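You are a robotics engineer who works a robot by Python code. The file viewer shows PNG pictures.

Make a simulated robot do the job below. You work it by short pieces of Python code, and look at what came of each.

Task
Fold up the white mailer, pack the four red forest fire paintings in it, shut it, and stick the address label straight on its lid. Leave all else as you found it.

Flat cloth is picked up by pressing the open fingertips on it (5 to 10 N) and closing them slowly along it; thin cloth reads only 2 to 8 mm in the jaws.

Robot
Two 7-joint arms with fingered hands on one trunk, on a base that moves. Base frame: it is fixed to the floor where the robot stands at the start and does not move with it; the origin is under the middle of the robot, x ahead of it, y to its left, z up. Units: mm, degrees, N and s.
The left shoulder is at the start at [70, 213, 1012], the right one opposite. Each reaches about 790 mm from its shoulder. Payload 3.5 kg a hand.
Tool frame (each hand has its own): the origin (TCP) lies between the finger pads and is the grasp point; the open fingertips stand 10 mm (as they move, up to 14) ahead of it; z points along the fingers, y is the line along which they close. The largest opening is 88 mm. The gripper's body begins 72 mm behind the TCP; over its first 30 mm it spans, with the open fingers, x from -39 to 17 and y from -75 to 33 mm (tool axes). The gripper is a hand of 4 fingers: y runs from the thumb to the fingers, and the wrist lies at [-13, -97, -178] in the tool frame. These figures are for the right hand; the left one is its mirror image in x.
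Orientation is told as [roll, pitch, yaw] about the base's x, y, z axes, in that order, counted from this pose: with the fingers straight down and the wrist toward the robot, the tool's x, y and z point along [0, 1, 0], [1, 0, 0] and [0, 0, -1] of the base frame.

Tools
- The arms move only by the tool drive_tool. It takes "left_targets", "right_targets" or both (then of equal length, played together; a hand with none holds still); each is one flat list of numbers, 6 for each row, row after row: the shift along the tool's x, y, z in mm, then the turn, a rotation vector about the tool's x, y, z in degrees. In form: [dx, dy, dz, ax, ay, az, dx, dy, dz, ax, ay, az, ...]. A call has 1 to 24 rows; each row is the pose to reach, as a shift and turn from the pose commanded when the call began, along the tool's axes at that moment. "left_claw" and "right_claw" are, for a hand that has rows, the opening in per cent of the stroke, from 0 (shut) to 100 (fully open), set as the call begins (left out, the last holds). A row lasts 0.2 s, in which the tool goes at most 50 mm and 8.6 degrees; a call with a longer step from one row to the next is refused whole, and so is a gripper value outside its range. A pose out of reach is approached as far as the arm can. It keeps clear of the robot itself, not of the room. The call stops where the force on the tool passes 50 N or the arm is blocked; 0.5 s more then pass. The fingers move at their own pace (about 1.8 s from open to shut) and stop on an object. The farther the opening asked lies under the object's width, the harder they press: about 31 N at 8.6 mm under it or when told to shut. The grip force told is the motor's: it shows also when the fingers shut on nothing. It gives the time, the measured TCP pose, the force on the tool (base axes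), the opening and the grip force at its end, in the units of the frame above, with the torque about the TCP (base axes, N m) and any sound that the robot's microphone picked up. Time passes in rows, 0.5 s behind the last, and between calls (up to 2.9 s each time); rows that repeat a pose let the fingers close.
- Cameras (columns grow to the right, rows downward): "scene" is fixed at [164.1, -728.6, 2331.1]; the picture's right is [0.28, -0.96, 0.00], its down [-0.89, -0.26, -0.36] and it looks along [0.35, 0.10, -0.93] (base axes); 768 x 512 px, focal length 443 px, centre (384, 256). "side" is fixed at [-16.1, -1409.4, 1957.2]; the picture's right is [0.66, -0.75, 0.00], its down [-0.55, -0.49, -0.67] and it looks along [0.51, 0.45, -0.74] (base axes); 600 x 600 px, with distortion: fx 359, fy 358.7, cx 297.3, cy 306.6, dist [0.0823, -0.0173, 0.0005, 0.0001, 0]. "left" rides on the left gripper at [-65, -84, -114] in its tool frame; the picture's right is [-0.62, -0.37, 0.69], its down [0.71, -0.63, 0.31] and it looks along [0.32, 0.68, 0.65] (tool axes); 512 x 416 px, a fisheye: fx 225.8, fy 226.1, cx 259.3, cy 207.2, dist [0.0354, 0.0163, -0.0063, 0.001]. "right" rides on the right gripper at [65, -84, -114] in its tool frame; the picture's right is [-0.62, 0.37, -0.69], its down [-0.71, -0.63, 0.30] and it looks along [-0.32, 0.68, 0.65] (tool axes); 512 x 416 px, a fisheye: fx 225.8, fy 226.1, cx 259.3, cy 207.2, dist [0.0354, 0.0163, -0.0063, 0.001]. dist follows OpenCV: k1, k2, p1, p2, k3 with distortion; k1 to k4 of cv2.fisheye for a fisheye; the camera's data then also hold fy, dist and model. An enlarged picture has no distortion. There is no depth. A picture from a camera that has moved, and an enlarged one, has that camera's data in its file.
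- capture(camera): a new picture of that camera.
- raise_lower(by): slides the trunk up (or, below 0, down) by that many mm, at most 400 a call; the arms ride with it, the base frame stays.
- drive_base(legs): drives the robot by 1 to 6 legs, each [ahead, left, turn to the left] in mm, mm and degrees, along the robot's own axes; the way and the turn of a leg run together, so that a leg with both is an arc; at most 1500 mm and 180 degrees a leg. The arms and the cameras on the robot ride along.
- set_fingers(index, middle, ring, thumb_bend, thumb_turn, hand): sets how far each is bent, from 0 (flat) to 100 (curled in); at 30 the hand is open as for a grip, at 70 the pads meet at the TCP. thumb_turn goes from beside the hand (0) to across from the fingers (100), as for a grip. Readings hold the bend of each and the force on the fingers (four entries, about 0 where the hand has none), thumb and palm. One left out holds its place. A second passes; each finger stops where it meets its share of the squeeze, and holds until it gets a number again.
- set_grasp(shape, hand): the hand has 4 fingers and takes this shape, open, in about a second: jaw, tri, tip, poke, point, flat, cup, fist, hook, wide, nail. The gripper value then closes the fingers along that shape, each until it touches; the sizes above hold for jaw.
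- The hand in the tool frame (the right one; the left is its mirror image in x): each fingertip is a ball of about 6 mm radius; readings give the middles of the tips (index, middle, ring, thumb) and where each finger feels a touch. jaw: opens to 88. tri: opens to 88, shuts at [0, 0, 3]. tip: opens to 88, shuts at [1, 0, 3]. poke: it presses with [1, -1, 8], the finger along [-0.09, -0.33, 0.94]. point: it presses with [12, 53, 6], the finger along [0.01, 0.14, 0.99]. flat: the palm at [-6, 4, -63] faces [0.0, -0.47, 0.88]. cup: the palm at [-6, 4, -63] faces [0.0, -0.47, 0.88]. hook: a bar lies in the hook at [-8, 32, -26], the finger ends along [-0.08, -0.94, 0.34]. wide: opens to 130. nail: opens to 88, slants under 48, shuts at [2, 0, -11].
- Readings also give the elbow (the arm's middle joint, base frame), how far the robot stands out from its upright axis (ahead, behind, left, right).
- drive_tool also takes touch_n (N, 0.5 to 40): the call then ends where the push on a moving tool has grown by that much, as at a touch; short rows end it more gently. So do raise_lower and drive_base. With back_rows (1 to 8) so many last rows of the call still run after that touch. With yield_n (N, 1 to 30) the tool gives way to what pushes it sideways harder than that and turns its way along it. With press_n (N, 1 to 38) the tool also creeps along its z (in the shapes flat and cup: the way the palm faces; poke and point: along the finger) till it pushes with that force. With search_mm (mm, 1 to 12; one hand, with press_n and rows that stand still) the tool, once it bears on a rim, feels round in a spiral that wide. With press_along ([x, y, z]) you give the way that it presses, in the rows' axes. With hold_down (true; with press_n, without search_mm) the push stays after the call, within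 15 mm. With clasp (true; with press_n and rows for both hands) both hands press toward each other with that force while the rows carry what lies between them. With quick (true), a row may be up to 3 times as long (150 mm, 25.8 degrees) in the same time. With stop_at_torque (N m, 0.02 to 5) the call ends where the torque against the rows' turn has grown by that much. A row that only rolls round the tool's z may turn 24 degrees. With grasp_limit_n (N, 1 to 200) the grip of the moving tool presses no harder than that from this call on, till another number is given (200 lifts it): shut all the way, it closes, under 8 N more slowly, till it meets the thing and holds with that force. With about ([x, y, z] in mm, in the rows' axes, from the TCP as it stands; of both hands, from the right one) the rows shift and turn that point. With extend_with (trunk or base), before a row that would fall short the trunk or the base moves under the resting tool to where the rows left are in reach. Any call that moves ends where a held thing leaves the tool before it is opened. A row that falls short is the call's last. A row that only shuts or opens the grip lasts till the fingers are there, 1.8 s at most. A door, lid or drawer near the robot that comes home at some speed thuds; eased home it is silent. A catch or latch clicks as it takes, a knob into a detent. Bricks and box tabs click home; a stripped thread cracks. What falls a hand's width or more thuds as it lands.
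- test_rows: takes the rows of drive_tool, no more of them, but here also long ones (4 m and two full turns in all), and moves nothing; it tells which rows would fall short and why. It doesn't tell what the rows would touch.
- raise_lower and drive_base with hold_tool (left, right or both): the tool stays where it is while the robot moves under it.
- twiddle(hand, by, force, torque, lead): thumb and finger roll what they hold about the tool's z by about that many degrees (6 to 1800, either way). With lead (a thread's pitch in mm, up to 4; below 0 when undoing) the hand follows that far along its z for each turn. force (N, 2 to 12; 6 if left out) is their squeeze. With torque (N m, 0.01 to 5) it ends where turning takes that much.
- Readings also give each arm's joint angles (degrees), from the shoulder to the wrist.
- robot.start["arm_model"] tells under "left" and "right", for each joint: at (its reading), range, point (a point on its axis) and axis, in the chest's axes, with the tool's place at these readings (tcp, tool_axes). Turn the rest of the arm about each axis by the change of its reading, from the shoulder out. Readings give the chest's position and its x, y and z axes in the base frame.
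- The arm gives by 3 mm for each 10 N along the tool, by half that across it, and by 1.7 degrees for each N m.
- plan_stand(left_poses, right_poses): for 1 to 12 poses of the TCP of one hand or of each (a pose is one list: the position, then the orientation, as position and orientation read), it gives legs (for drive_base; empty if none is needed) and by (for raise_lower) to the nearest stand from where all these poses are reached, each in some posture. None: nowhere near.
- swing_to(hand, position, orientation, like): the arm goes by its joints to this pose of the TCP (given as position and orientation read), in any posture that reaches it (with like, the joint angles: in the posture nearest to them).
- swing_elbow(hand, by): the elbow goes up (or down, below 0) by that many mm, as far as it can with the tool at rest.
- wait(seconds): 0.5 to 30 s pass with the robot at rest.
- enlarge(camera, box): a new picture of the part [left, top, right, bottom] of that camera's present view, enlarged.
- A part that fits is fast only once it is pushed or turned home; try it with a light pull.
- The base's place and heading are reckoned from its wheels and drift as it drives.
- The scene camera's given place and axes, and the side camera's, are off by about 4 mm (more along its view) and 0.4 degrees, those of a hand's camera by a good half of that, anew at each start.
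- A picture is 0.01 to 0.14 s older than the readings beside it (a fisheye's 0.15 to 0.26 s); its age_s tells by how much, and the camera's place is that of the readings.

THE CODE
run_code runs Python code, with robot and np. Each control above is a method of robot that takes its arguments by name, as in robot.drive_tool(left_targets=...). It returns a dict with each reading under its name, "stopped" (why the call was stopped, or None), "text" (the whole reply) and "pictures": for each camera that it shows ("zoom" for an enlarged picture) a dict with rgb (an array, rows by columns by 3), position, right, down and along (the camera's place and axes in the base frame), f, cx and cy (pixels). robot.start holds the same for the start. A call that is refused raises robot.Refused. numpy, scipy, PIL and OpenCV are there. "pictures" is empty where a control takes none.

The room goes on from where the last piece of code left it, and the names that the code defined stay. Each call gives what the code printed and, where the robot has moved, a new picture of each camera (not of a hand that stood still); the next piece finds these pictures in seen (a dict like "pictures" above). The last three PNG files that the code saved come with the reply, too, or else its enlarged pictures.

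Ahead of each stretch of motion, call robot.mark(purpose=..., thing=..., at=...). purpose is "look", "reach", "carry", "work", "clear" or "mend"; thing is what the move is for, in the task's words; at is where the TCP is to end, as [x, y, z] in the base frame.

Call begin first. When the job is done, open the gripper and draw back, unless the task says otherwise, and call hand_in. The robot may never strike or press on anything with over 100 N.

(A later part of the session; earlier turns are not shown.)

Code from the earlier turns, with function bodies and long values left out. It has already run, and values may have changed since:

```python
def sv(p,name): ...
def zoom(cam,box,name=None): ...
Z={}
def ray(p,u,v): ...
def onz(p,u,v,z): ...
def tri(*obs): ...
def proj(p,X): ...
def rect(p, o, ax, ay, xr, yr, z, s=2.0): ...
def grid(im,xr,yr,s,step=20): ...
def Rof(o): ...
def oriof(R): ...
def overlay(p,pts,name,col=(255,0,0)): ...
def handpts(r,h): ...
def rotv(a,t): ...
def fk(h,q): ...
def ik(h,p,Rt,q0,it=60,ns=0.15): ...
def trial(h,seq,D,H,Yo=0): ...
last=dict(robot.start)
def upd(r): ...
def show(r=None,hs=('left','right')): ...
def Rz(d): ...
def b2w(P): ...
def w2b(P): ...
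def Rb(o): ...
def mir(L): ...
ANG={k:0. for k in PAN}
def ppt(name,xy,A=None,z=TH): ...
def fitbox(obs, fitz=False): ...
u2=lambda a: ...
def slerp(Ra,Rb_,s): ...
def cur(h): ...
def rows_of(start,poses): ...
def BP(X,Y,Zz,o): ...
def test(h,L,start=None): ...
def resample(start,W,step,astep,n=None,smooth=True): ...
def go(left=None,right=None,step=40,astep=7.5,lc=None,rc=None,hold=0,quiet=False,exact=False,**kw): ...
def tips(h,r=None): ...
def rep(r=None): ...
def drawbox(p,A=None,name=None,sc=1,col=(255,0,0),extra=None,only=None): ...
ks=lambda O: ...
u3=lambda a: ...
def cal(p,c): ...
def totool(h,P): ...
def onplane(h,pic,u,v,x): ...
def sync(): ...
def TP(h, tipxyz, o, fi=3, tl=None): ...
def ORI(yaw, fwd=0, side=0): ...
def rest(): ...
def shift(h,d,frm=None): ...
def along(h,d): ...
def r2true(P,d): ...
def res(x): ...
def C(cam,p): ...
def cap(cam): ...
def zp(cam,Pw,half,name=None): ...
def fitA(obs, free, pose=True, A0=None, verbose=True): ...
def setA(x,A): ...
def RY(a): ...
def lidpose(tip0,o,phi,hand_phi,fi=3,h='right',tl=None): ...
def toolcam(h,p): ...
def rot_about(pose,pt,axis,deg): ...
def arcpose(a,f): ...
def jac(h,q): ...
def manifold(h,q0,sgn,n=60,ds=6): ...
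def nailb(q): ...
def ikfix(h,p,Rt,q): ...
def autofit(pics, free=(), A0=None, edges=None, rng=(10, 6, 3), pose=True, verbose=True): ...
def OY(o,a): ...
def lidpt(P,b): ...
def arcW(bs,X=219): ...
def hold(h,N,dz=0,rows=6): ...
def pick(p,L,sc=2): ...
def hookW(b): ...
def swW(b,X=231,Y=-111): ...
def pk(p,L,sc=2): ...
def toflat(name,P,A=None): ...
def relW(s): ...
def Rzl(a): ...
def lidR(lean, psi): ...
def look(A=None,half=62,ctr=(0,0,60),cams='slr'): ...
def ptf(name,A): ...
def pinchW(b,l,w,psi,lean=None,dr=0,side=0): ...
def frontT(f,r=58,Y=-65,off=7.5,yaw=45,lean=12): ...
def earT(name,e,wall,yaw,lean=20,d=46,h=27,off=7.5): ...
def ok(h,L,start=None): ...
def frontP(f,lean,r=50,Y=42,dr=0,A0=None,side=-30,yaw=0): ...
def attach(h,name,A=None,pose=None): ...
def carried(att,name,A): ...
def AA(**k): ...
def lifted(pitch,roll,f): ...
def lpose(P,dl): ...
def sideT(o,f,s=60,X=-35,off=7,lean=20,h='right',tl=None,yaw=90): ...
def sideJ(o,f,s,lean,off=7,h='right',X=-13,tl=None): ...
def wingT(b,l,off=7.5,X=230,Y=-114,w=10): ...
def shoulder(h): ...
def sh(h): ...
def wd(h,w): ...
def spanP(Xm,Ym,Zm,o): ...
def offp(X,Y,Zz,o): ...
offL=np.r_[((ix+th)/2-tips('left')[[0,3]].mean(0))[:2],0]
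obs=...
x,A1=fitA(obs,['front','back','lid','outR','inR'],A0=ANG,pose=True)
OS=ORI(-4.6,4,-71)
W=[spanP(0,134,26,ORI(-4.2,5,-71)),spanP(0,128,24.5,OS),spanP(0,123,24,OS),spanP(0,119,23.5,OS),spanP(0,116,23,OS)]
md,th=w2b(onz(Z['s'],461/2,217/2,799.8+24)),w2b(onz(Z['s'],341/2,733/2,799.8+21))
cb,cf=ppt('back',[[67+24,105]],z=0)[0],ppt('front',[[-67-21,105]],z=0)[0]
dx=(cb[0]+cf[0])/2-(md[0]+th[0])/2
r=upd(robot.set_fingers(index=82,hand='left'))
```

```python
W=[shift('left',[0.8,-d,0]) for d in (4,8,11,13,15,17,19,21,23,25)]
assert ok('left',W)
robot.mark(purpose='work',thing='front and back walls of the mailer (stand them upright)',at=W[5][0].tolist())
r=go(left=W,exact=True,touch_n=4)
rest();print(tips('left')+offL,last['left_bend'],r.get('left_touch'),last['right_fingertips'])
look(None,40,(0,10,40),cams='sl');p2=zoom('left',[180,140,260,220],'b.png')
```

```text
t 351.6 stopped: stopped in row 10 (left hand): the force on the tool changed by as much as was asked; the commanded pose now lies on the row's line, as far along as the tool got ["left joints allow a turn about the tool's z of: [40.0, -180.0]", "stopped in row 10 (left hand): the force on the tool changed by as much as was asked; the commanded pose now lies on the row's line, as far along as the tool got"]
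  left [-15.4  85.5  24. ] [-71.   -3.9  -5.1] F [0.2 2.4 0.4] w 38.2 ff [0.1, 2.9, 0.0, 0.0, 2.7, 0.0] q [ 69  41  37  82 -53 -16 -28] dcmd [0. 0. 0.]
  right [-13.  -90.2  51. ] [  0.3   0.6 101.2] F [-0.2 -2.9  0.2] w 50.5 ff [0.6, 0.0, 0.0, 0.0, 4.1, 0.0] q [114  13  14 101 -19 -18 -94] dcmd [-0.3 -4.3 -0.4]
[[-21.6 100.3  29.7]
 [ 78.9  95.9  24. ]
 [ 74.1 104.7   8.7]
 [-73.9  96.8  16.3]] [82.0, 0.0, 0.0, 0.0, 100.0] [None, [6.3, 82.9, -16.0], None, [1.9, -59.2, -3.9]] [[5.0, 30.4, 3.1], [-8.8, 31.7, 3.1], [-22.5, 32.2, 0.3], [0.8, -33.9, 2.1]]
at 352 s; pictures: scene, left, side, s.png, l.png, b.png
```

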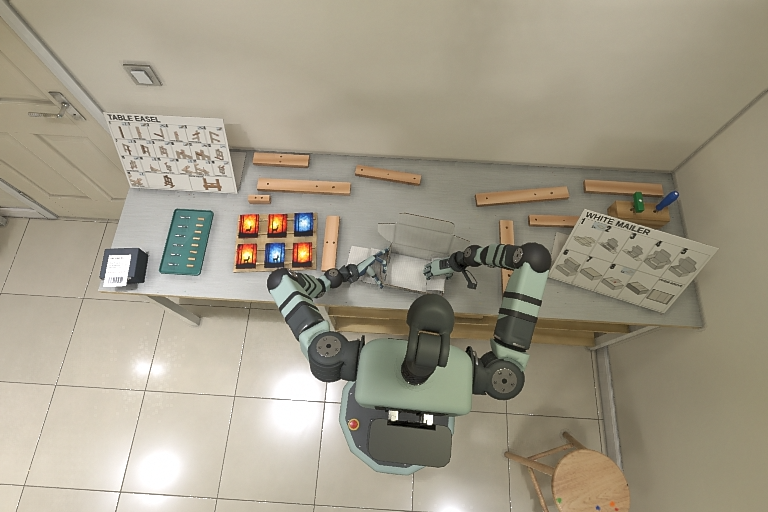

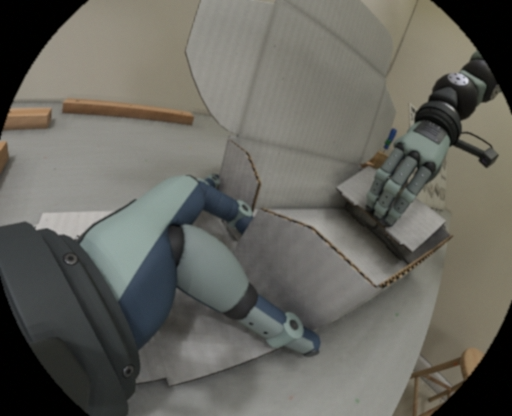

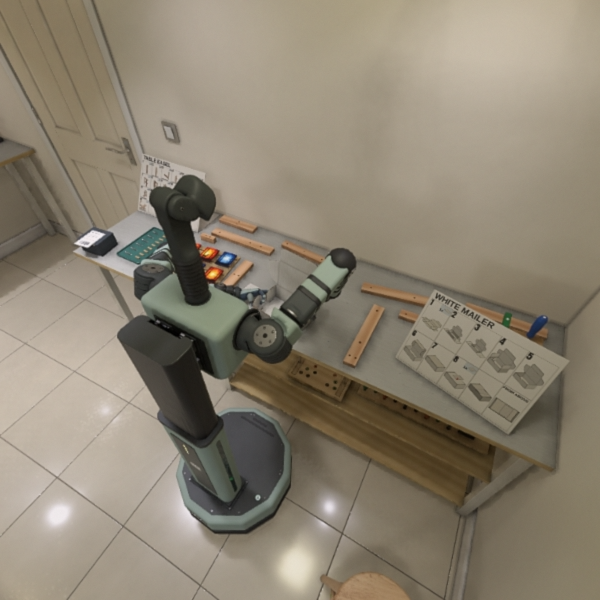

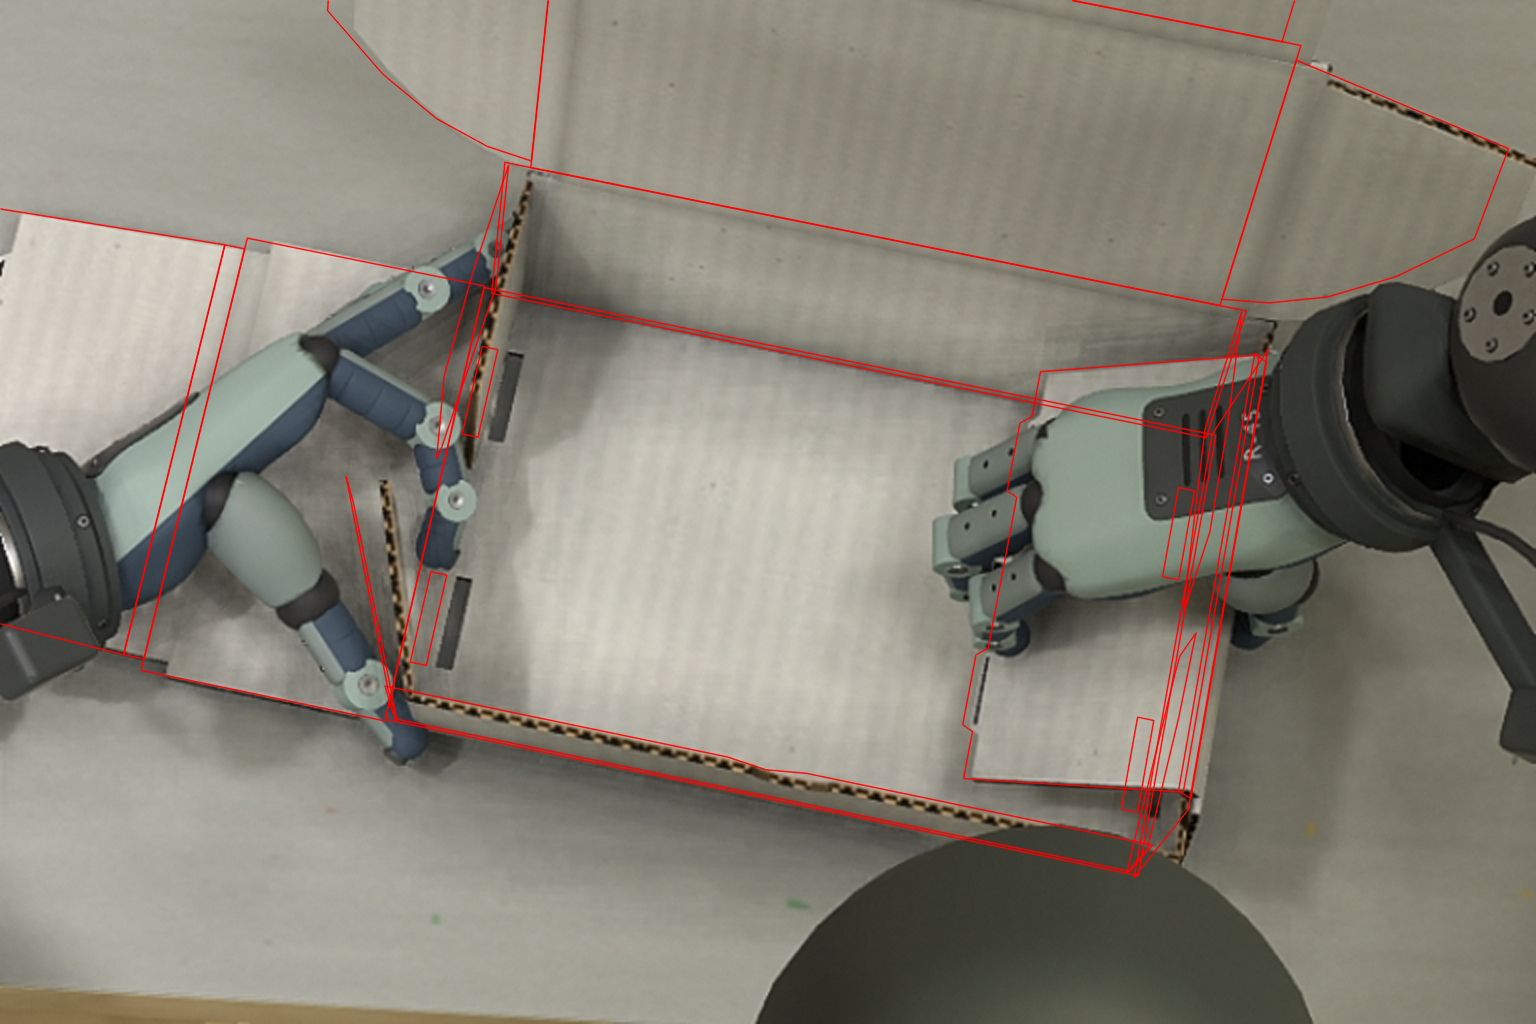

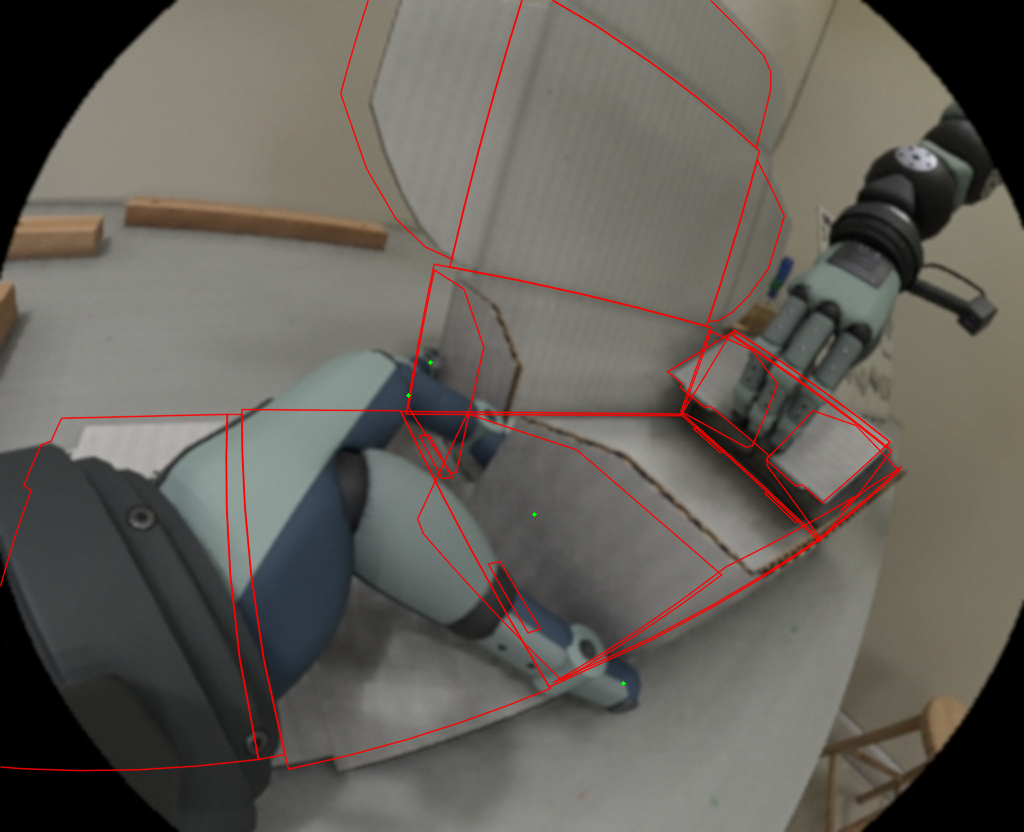

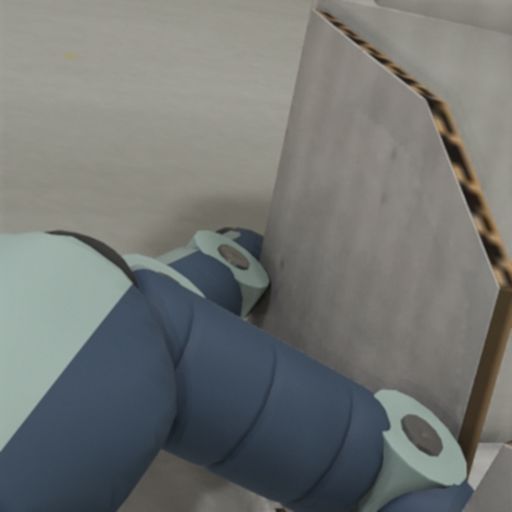

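```python
r=upd(robot.set_fingers(middle=3,thumb_bend=14,hand='left'));rep(r)
rest();print(tips('left')+offL,last['left_bend'],last['left_fingertips'],r.get('left_touch'))
look(AA(front=88,back=88),40,(0,10,40),cams='sl')
```

```text
t 352.9 stopped: None []
  left [-15.4  85.1  22.6] [-70.8  -4.1  -4.9] F [0.7 3.7 1.8] w 37.0 ff [0.0, 3.2, 0.1, 0.0, 1.1, 0.0] q [ 69  41  37  82 -53 -16 -28] dcmd [-0.2  0.4  1. ]
  right [-13.1 -89.8  51.1] [  0.3   0.5 101.2] F [-0.7 -1.8 -0.3] w 50.7 ff [0.8, 0.0, 0.0, 0.1, 3.2, 0.1] q [114  13  14 101 -19 -18 -94] dcmd [-1.5 -0.5 -0.9]
[[-22.  101.7  30.7]
 [ 82.4  99.8  26.7]
 [ 74.1 107.9   9.5]
 [-69.4 100.9   7.7]] [82.0, 0.0, 0.0, 10.0, 100.0] [[-3.7, -11.2, -16.4], [9.5, 92.4, -18.8], [27.5, 82.2, -20.4], [13.2, -60.0, -5.6]] [None, [7.7, 89.7, -17.0], None, [10.7, -52.7, -7.0]]
at 353 s; pictures: scene, side, s.png, l.png
```

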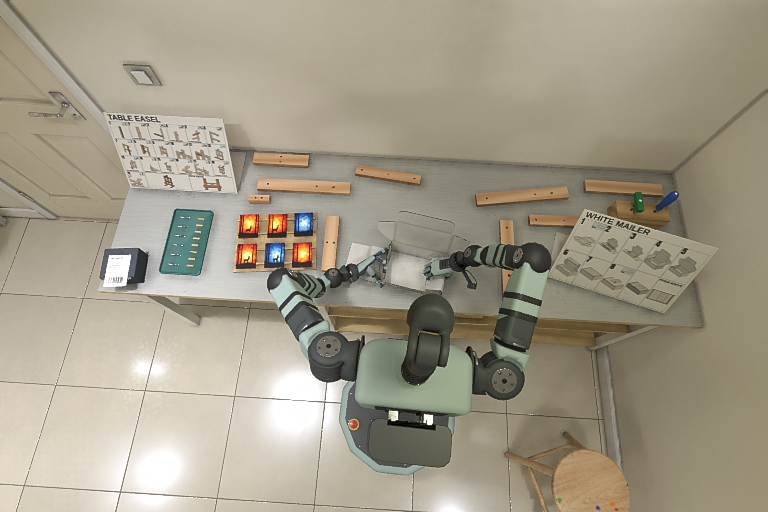

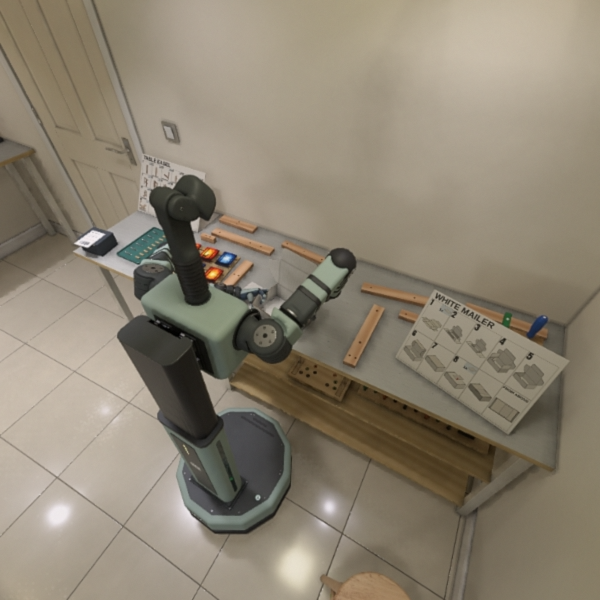

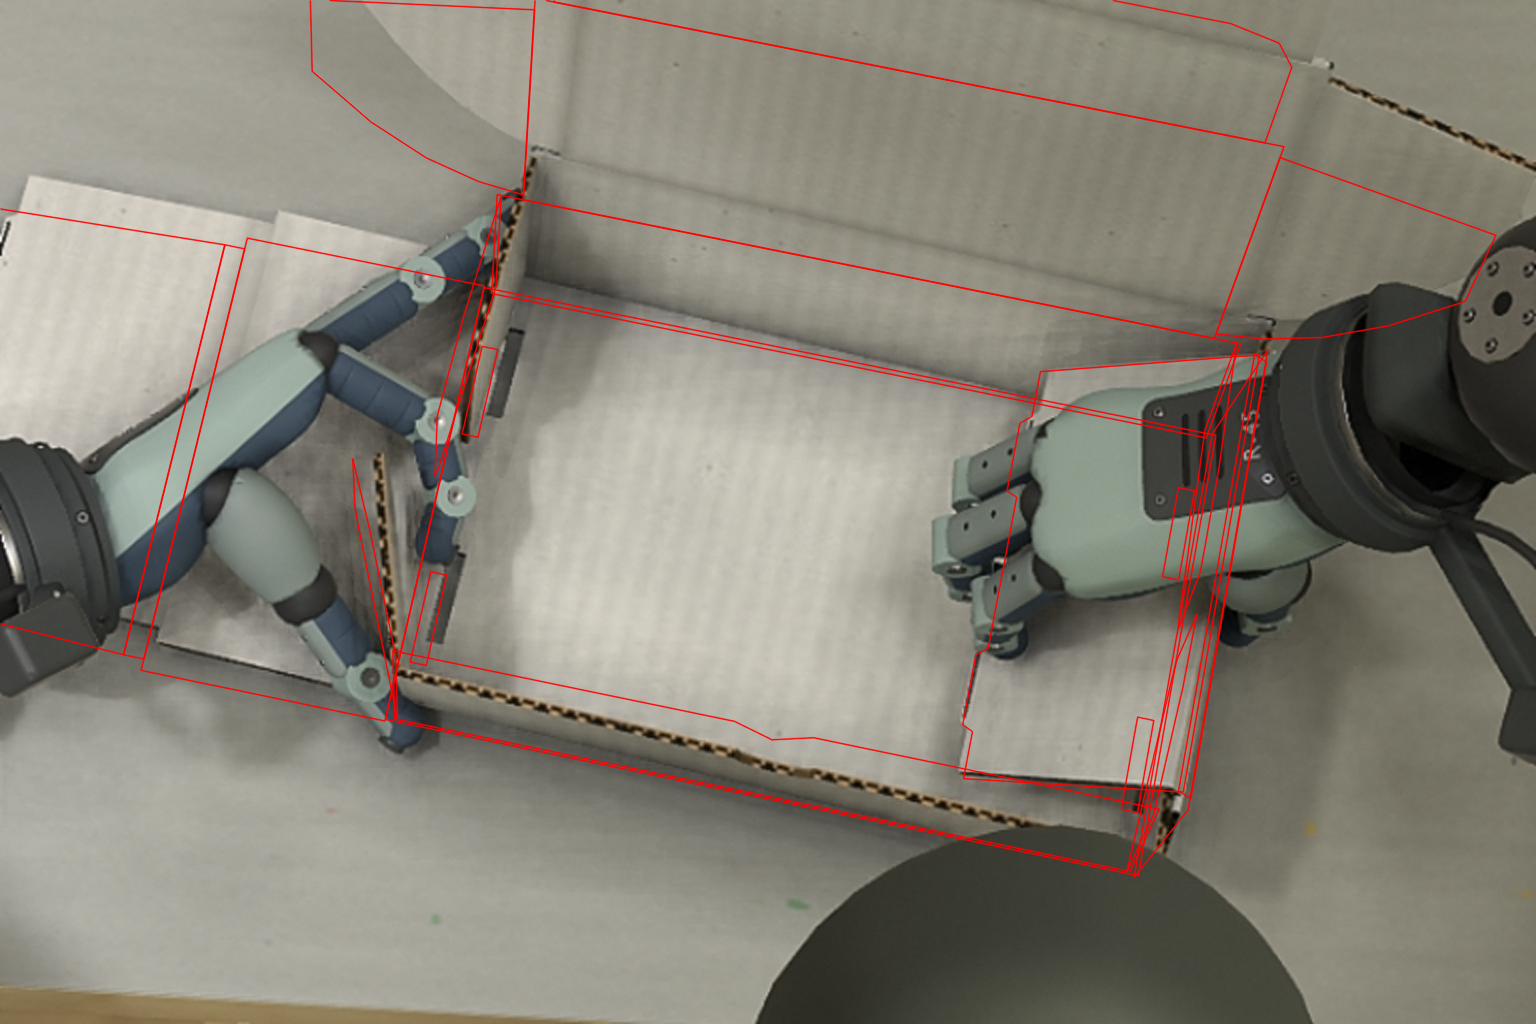

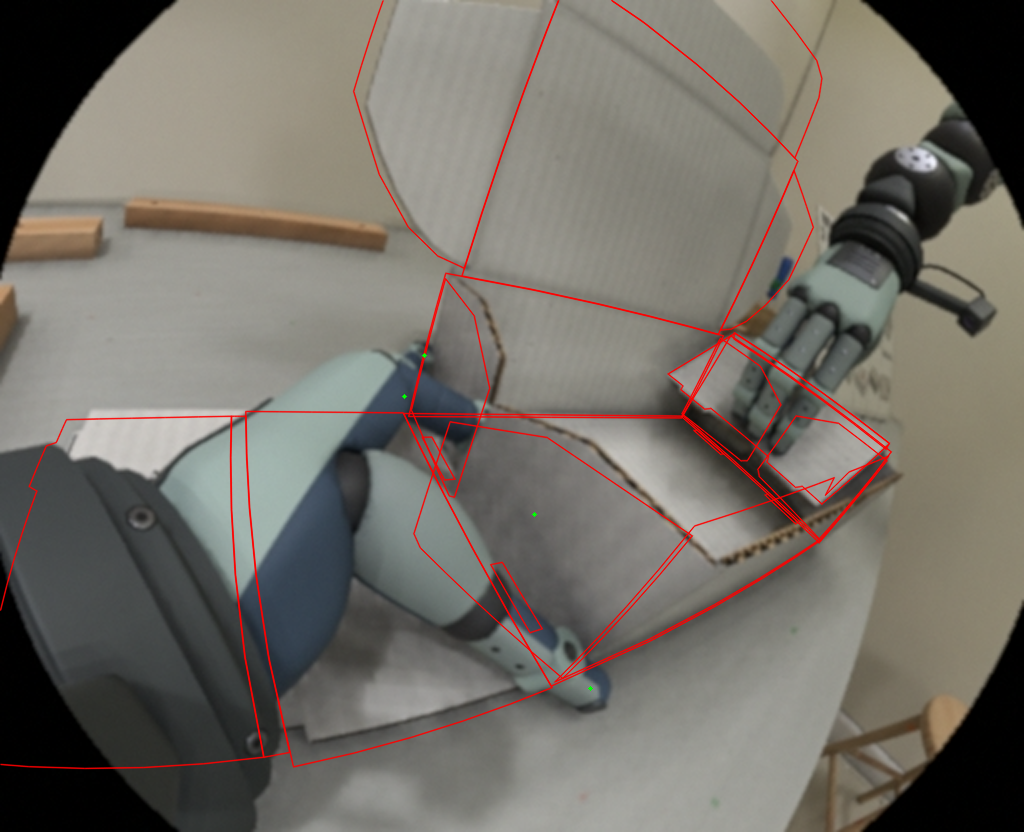

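```python
r=upd(robot.set_fingers(thumb_bend=0,thumb_turn=72,hand='left'));rep(r)
rest();print(tips('left')+offL,last['left_bend'],last['left_fingertips'],r.get('left_touch'))
look(None,40,(0,10,40),cams='sl');p2=zoom('right',[150,130,250,230],'b.png')
```

```text
t 354.2 stopped: None []
  left [-15.7  87.6  21.8] [-70.9  -4.3  -4.4] F [0.9 6.1 0.9] w 41.8 ff [0.1, 6.4, 0.0, 0.1, 4.0, 0.0] q [ 68  41  37  82 -53 -15 -29] dcmd [-0.3  1.4 -0.9]
  right [-13.  -90.2  53. ] [  0.2   0.7 101.2] F [-1.1 -5.4  4. ] w 52.7 ff [0.5, 0.0, 0.0, 0.0, 5.4, 0.0] q [114  13  14 101 -19 -18 -94] dcmd [-1.2 -1.2  1.2]
[[-22.7 104.8  29.4]
 [ 74.6  96.7  24.8]
 [ 73.4 111.7   8.5]
 [-79.3  95.7  36.5]] [82.0, 3.0, 0.0, 0.0, 89.0] [[-3.7, -11.2, -16.4], [7.4, 85.8, -11.7], [27.5, 82.2, -20.4], [-18.7, -66.3, -7.6]] [None, [5.7, 81.7, -11.8], None, [-18.6, -61.0, -7.7]]
at 354 s; pictures: scene, left, side, s.png, l.png, b.png
```

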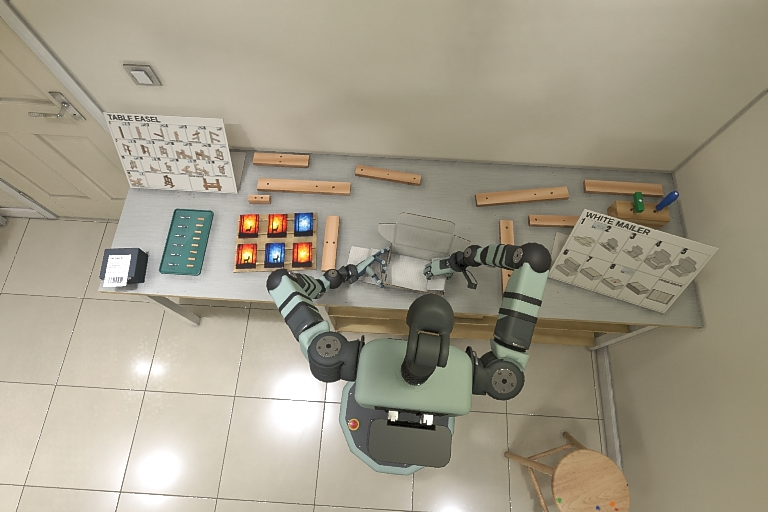

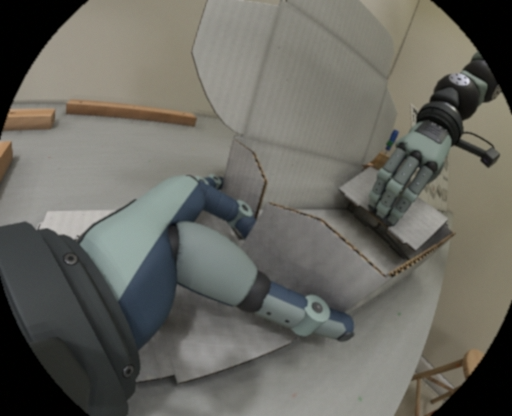

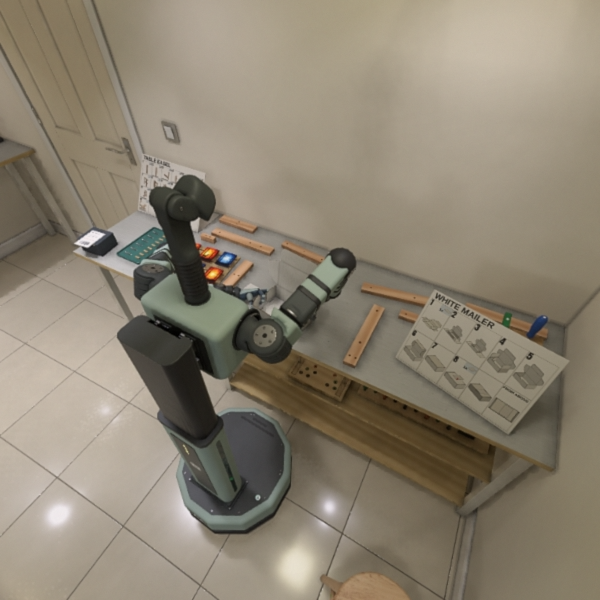

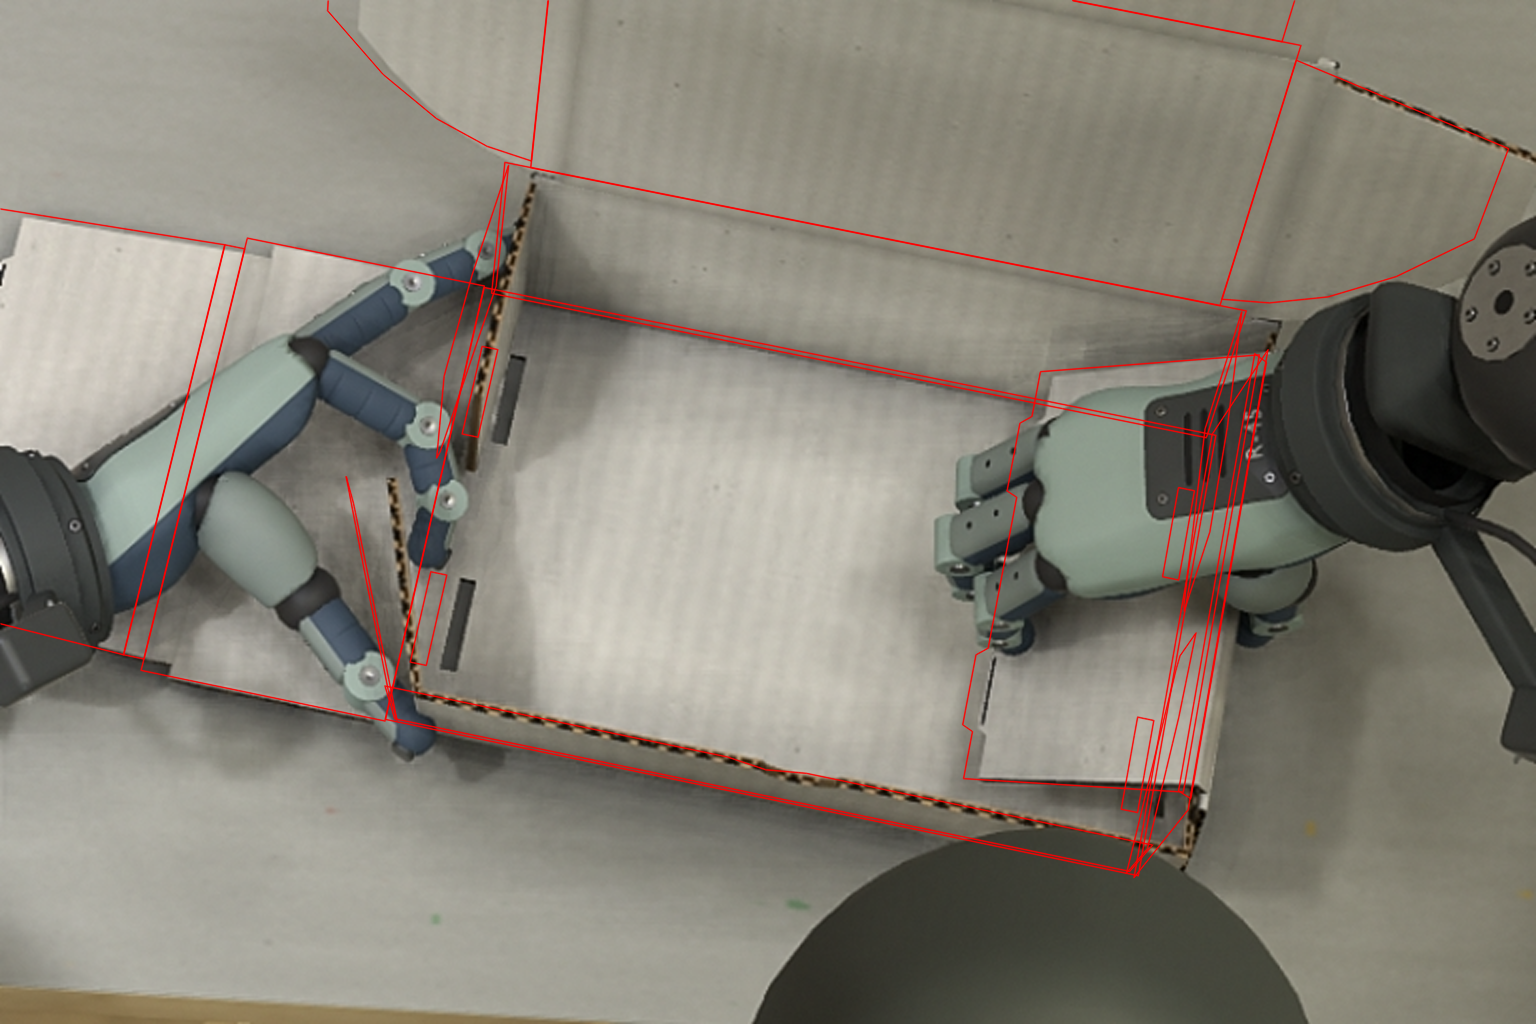

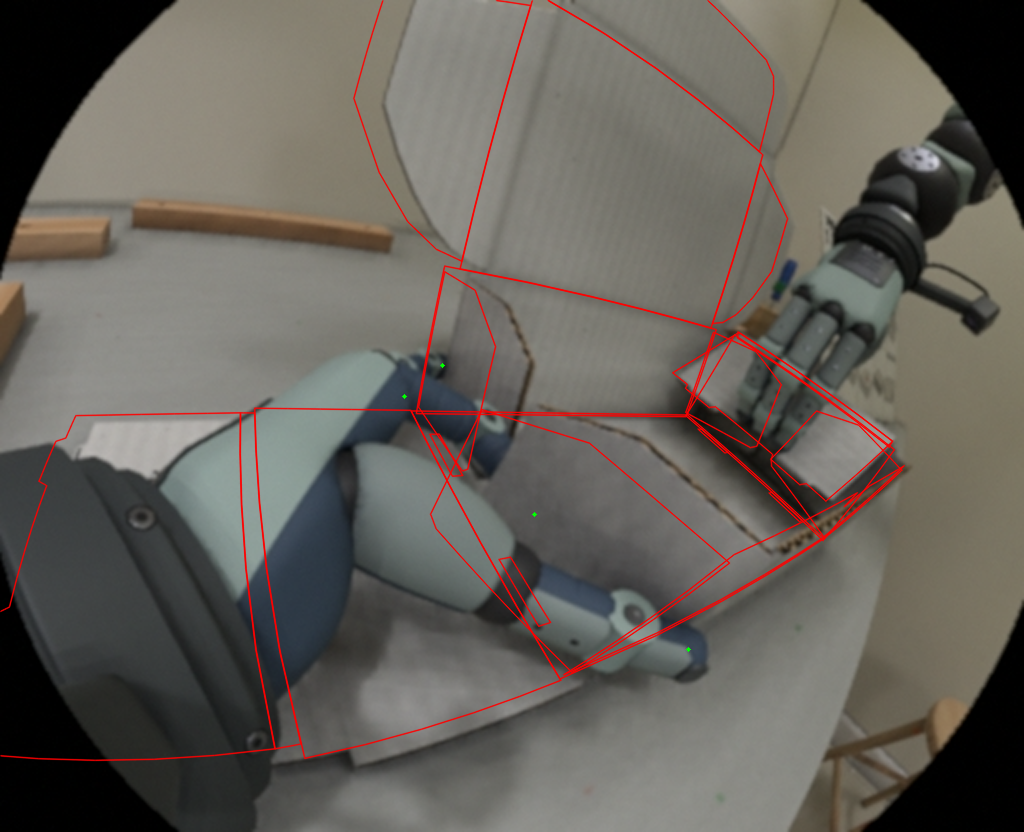

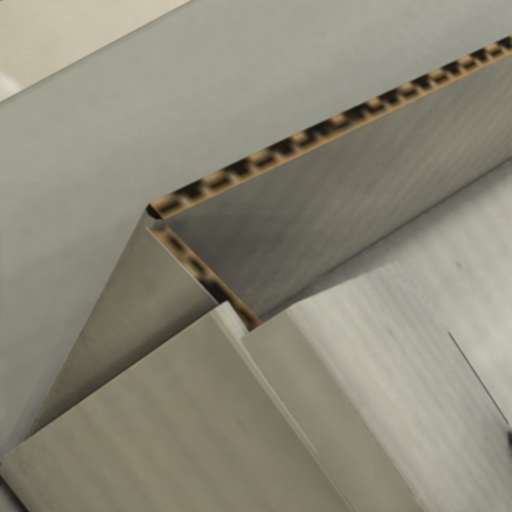

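```python
r=upd(robot.set_fingers(middle=9,thumb_bend=20,thumb_turn=82,hand='left'));rep(r)
rest();print(tips('left')+offL,last['left_bend'],last['left_fingertips'],r.get('left_touch'))
look(AA(front=88,back=88),40,(0,10,40),cams='sl');p2=zoom('right',[150,130,250,230],'b.png')
```

```text
t 355.4 stopped: None []
  left [-16.9  87.5  22.9] [-71.   -4.3  -5. ] F [0.7 6.6 0.1] w 44.4 ff [0.0, 4.7, 0.1, 0.1, 5.3, 0.1] q [ 68  41  37  82 -53 -16 -28] dcmd [-0.9 -1.8  1.5]
  right [-11.3 -92.7  52.3] [  0.1   0.9 101.1] F [-1.2 -6.5  4.1] w 53.1 ff [0.7, 0.1, 0.0, 0.1, 8.0, 0.0] q [114  13  14 102 -19 -18 -94] dcmd [ 0.4 -4.3 -0.1]
[[-22.6 103.1  29.3]
 [ 74.2  95.9  23.7]
 [ 73.5 109.1   8.6]
 [-80.2  92.8  45.9]] [82.0, 4.0, 0.0, 3.0, 75.0] [[-3.7, -11.2, -16.4], [9.1, 85.2, -12.9], [27.5, 82.2, -20.4], [-28.5, -66.2, -9.1]] [None, [6.6, 81.5, -11.4], None, [-29.0, -59.7, -8.5]]
at 355 s; pictures: scene, side, s.png, l.png, b.png
```

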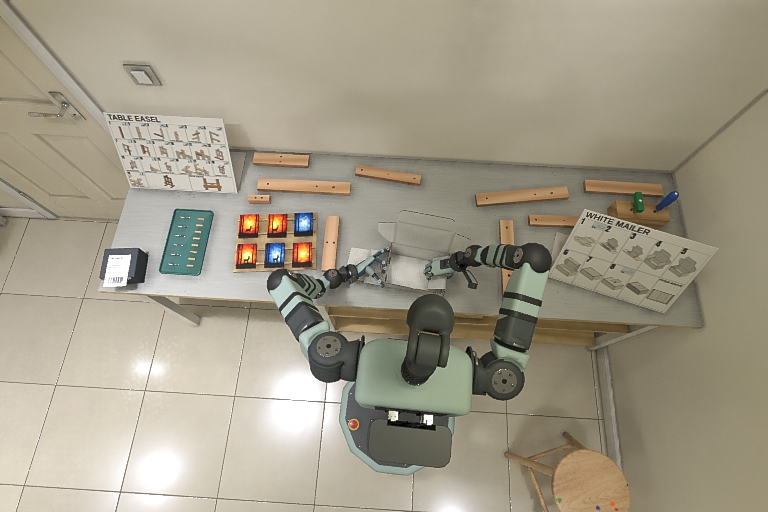

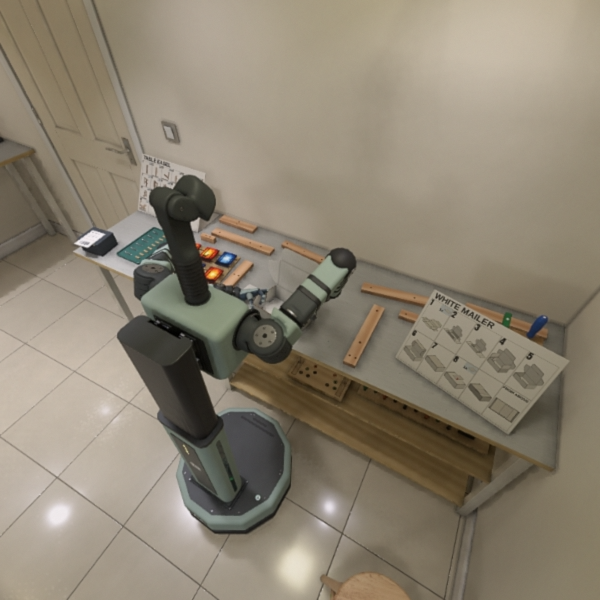

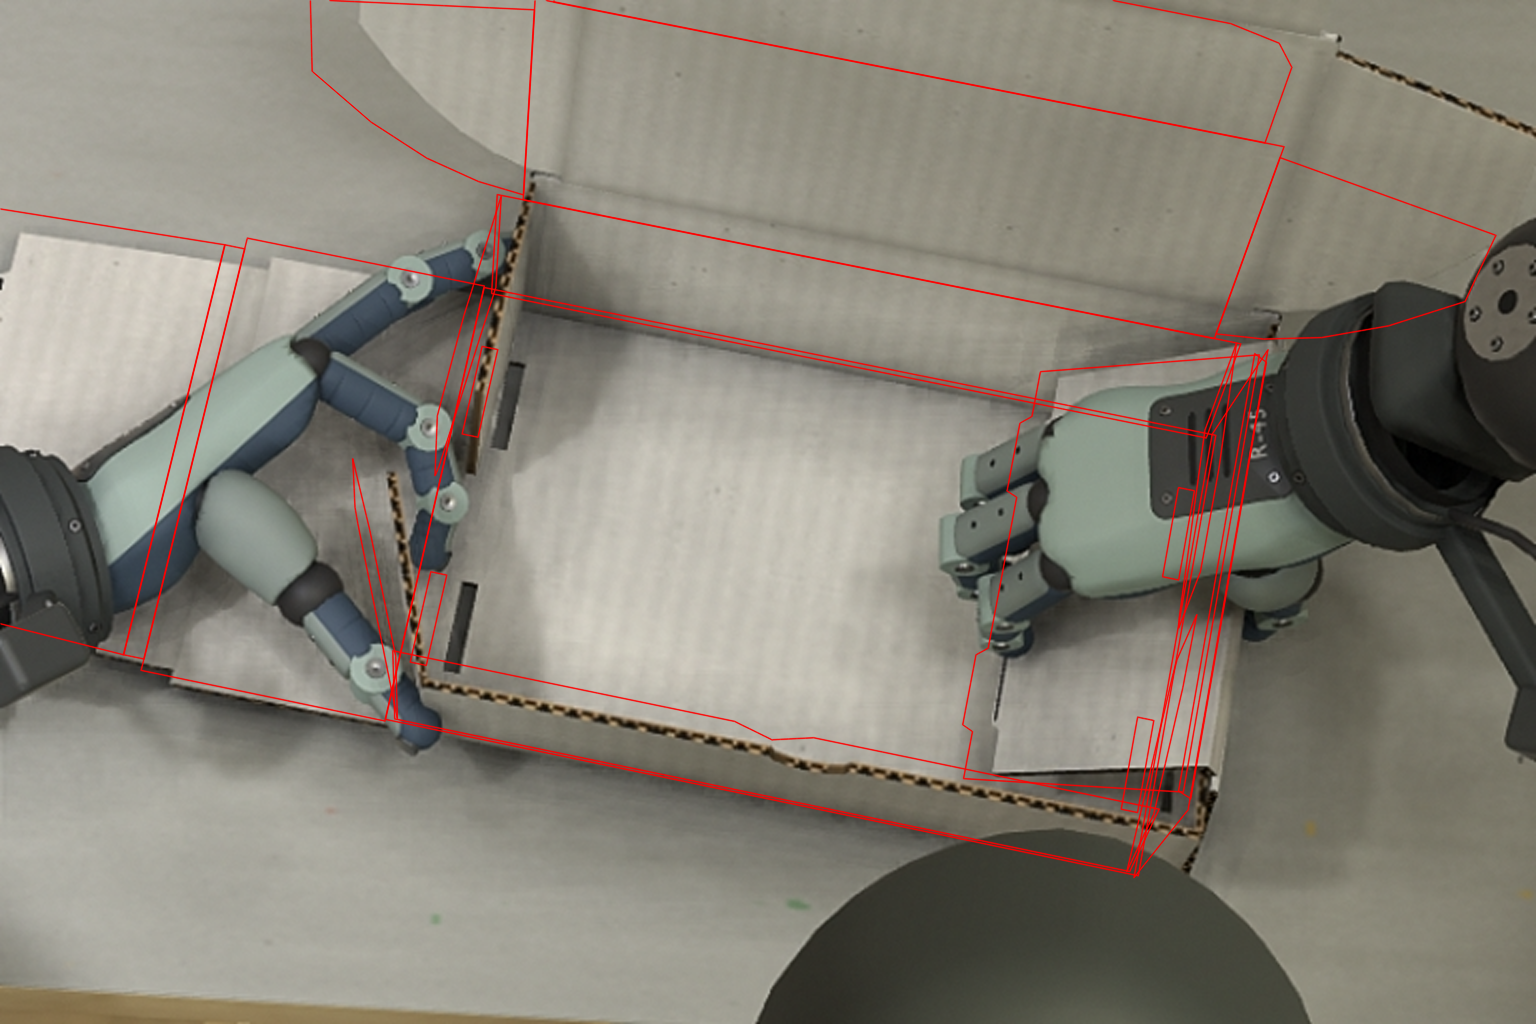

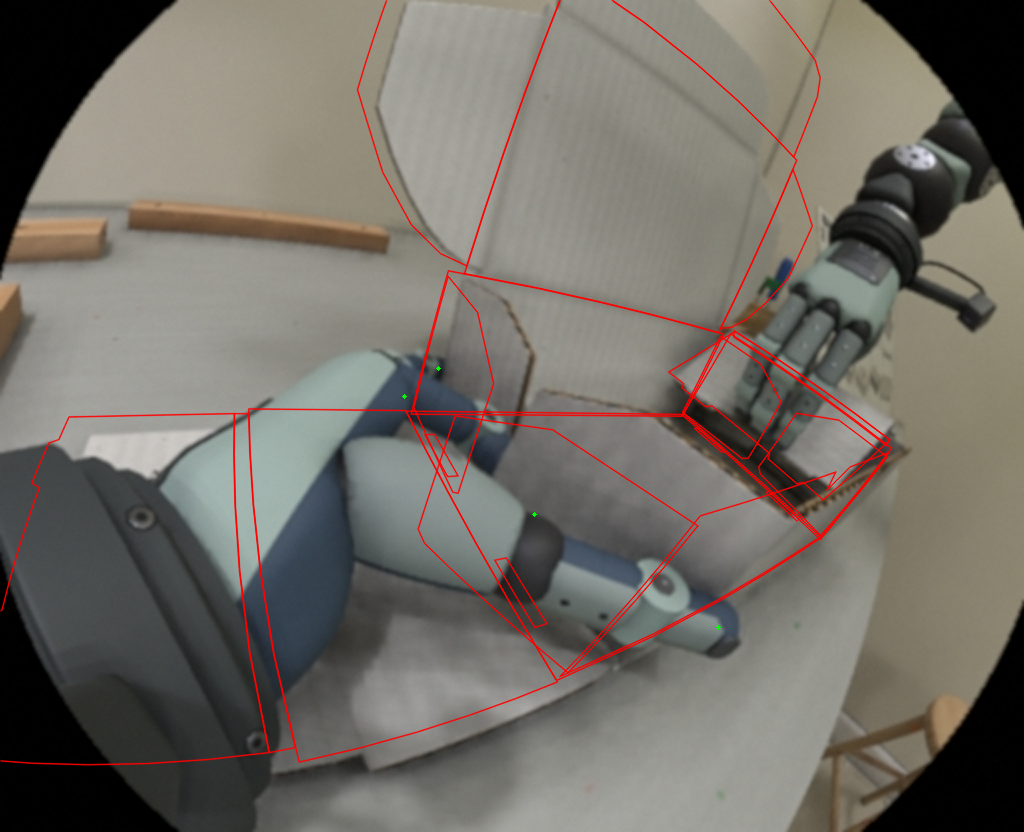

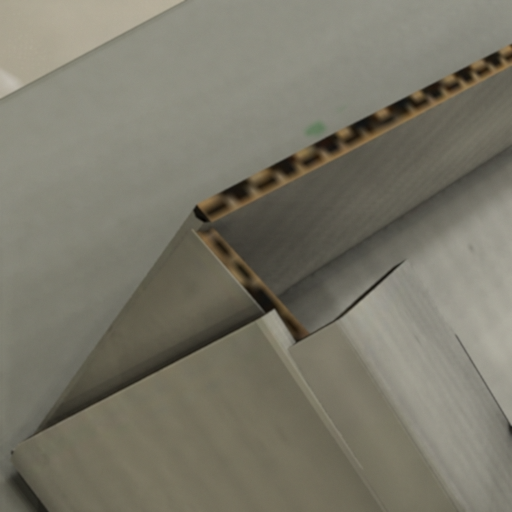

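```python
r=upd(robot.wait(seconds=1.5));rep(r)
rest();print(tips('left')+offL,last['left_bend'],last['left_fingertips'],r.get('left_touch'))
look(AA(front=88,back=88),40,(0,10,40),cams='slr');
```

```text
t 356.9 stopped: None []
  left [-16.8  87.7  22.9] [-71.   -4.3  -5. ] F [-0.1  6.9 -0.7] w 44.3 ff [0.0, 4.7, 0.0, 0.0, 5.3, 0.1] q [ 68  41  37  82 -53 -16 -28] dcmd [-0.7  0.2  1.6]
  right [-10.9 -93.1  52.2] [  0.1   0.9 101.1] F [ 1.3 -8.1  4.1] w 52.1 ff [1.1, 0.0, 0.1, 0.1, 8.9, 0.0] q [114  13  14 101 -19 -18 -94] dcmd [ 0.8 -2.6 -0.7]
[[-22.5 103.3  29.3]
 [ 74.3  96.   23.6]
 [ 73.6 109.3   8.5]
 [-80.1  93.   45.9]] [82.0, 4.0, 0.0, 2.0, 75.0] [[-3.7, -11.2, -16.4], [9.1, 85.2, -12.9], [27.5, 82.2, -20.4], [-28.5, -66.2, -9.1]] [None, [7.3, 81.2, -11.7], None, [-28.3, -59.4, -9.2]]
at 357 s; pictures: scene, side, s.png, l.png, r.png
```

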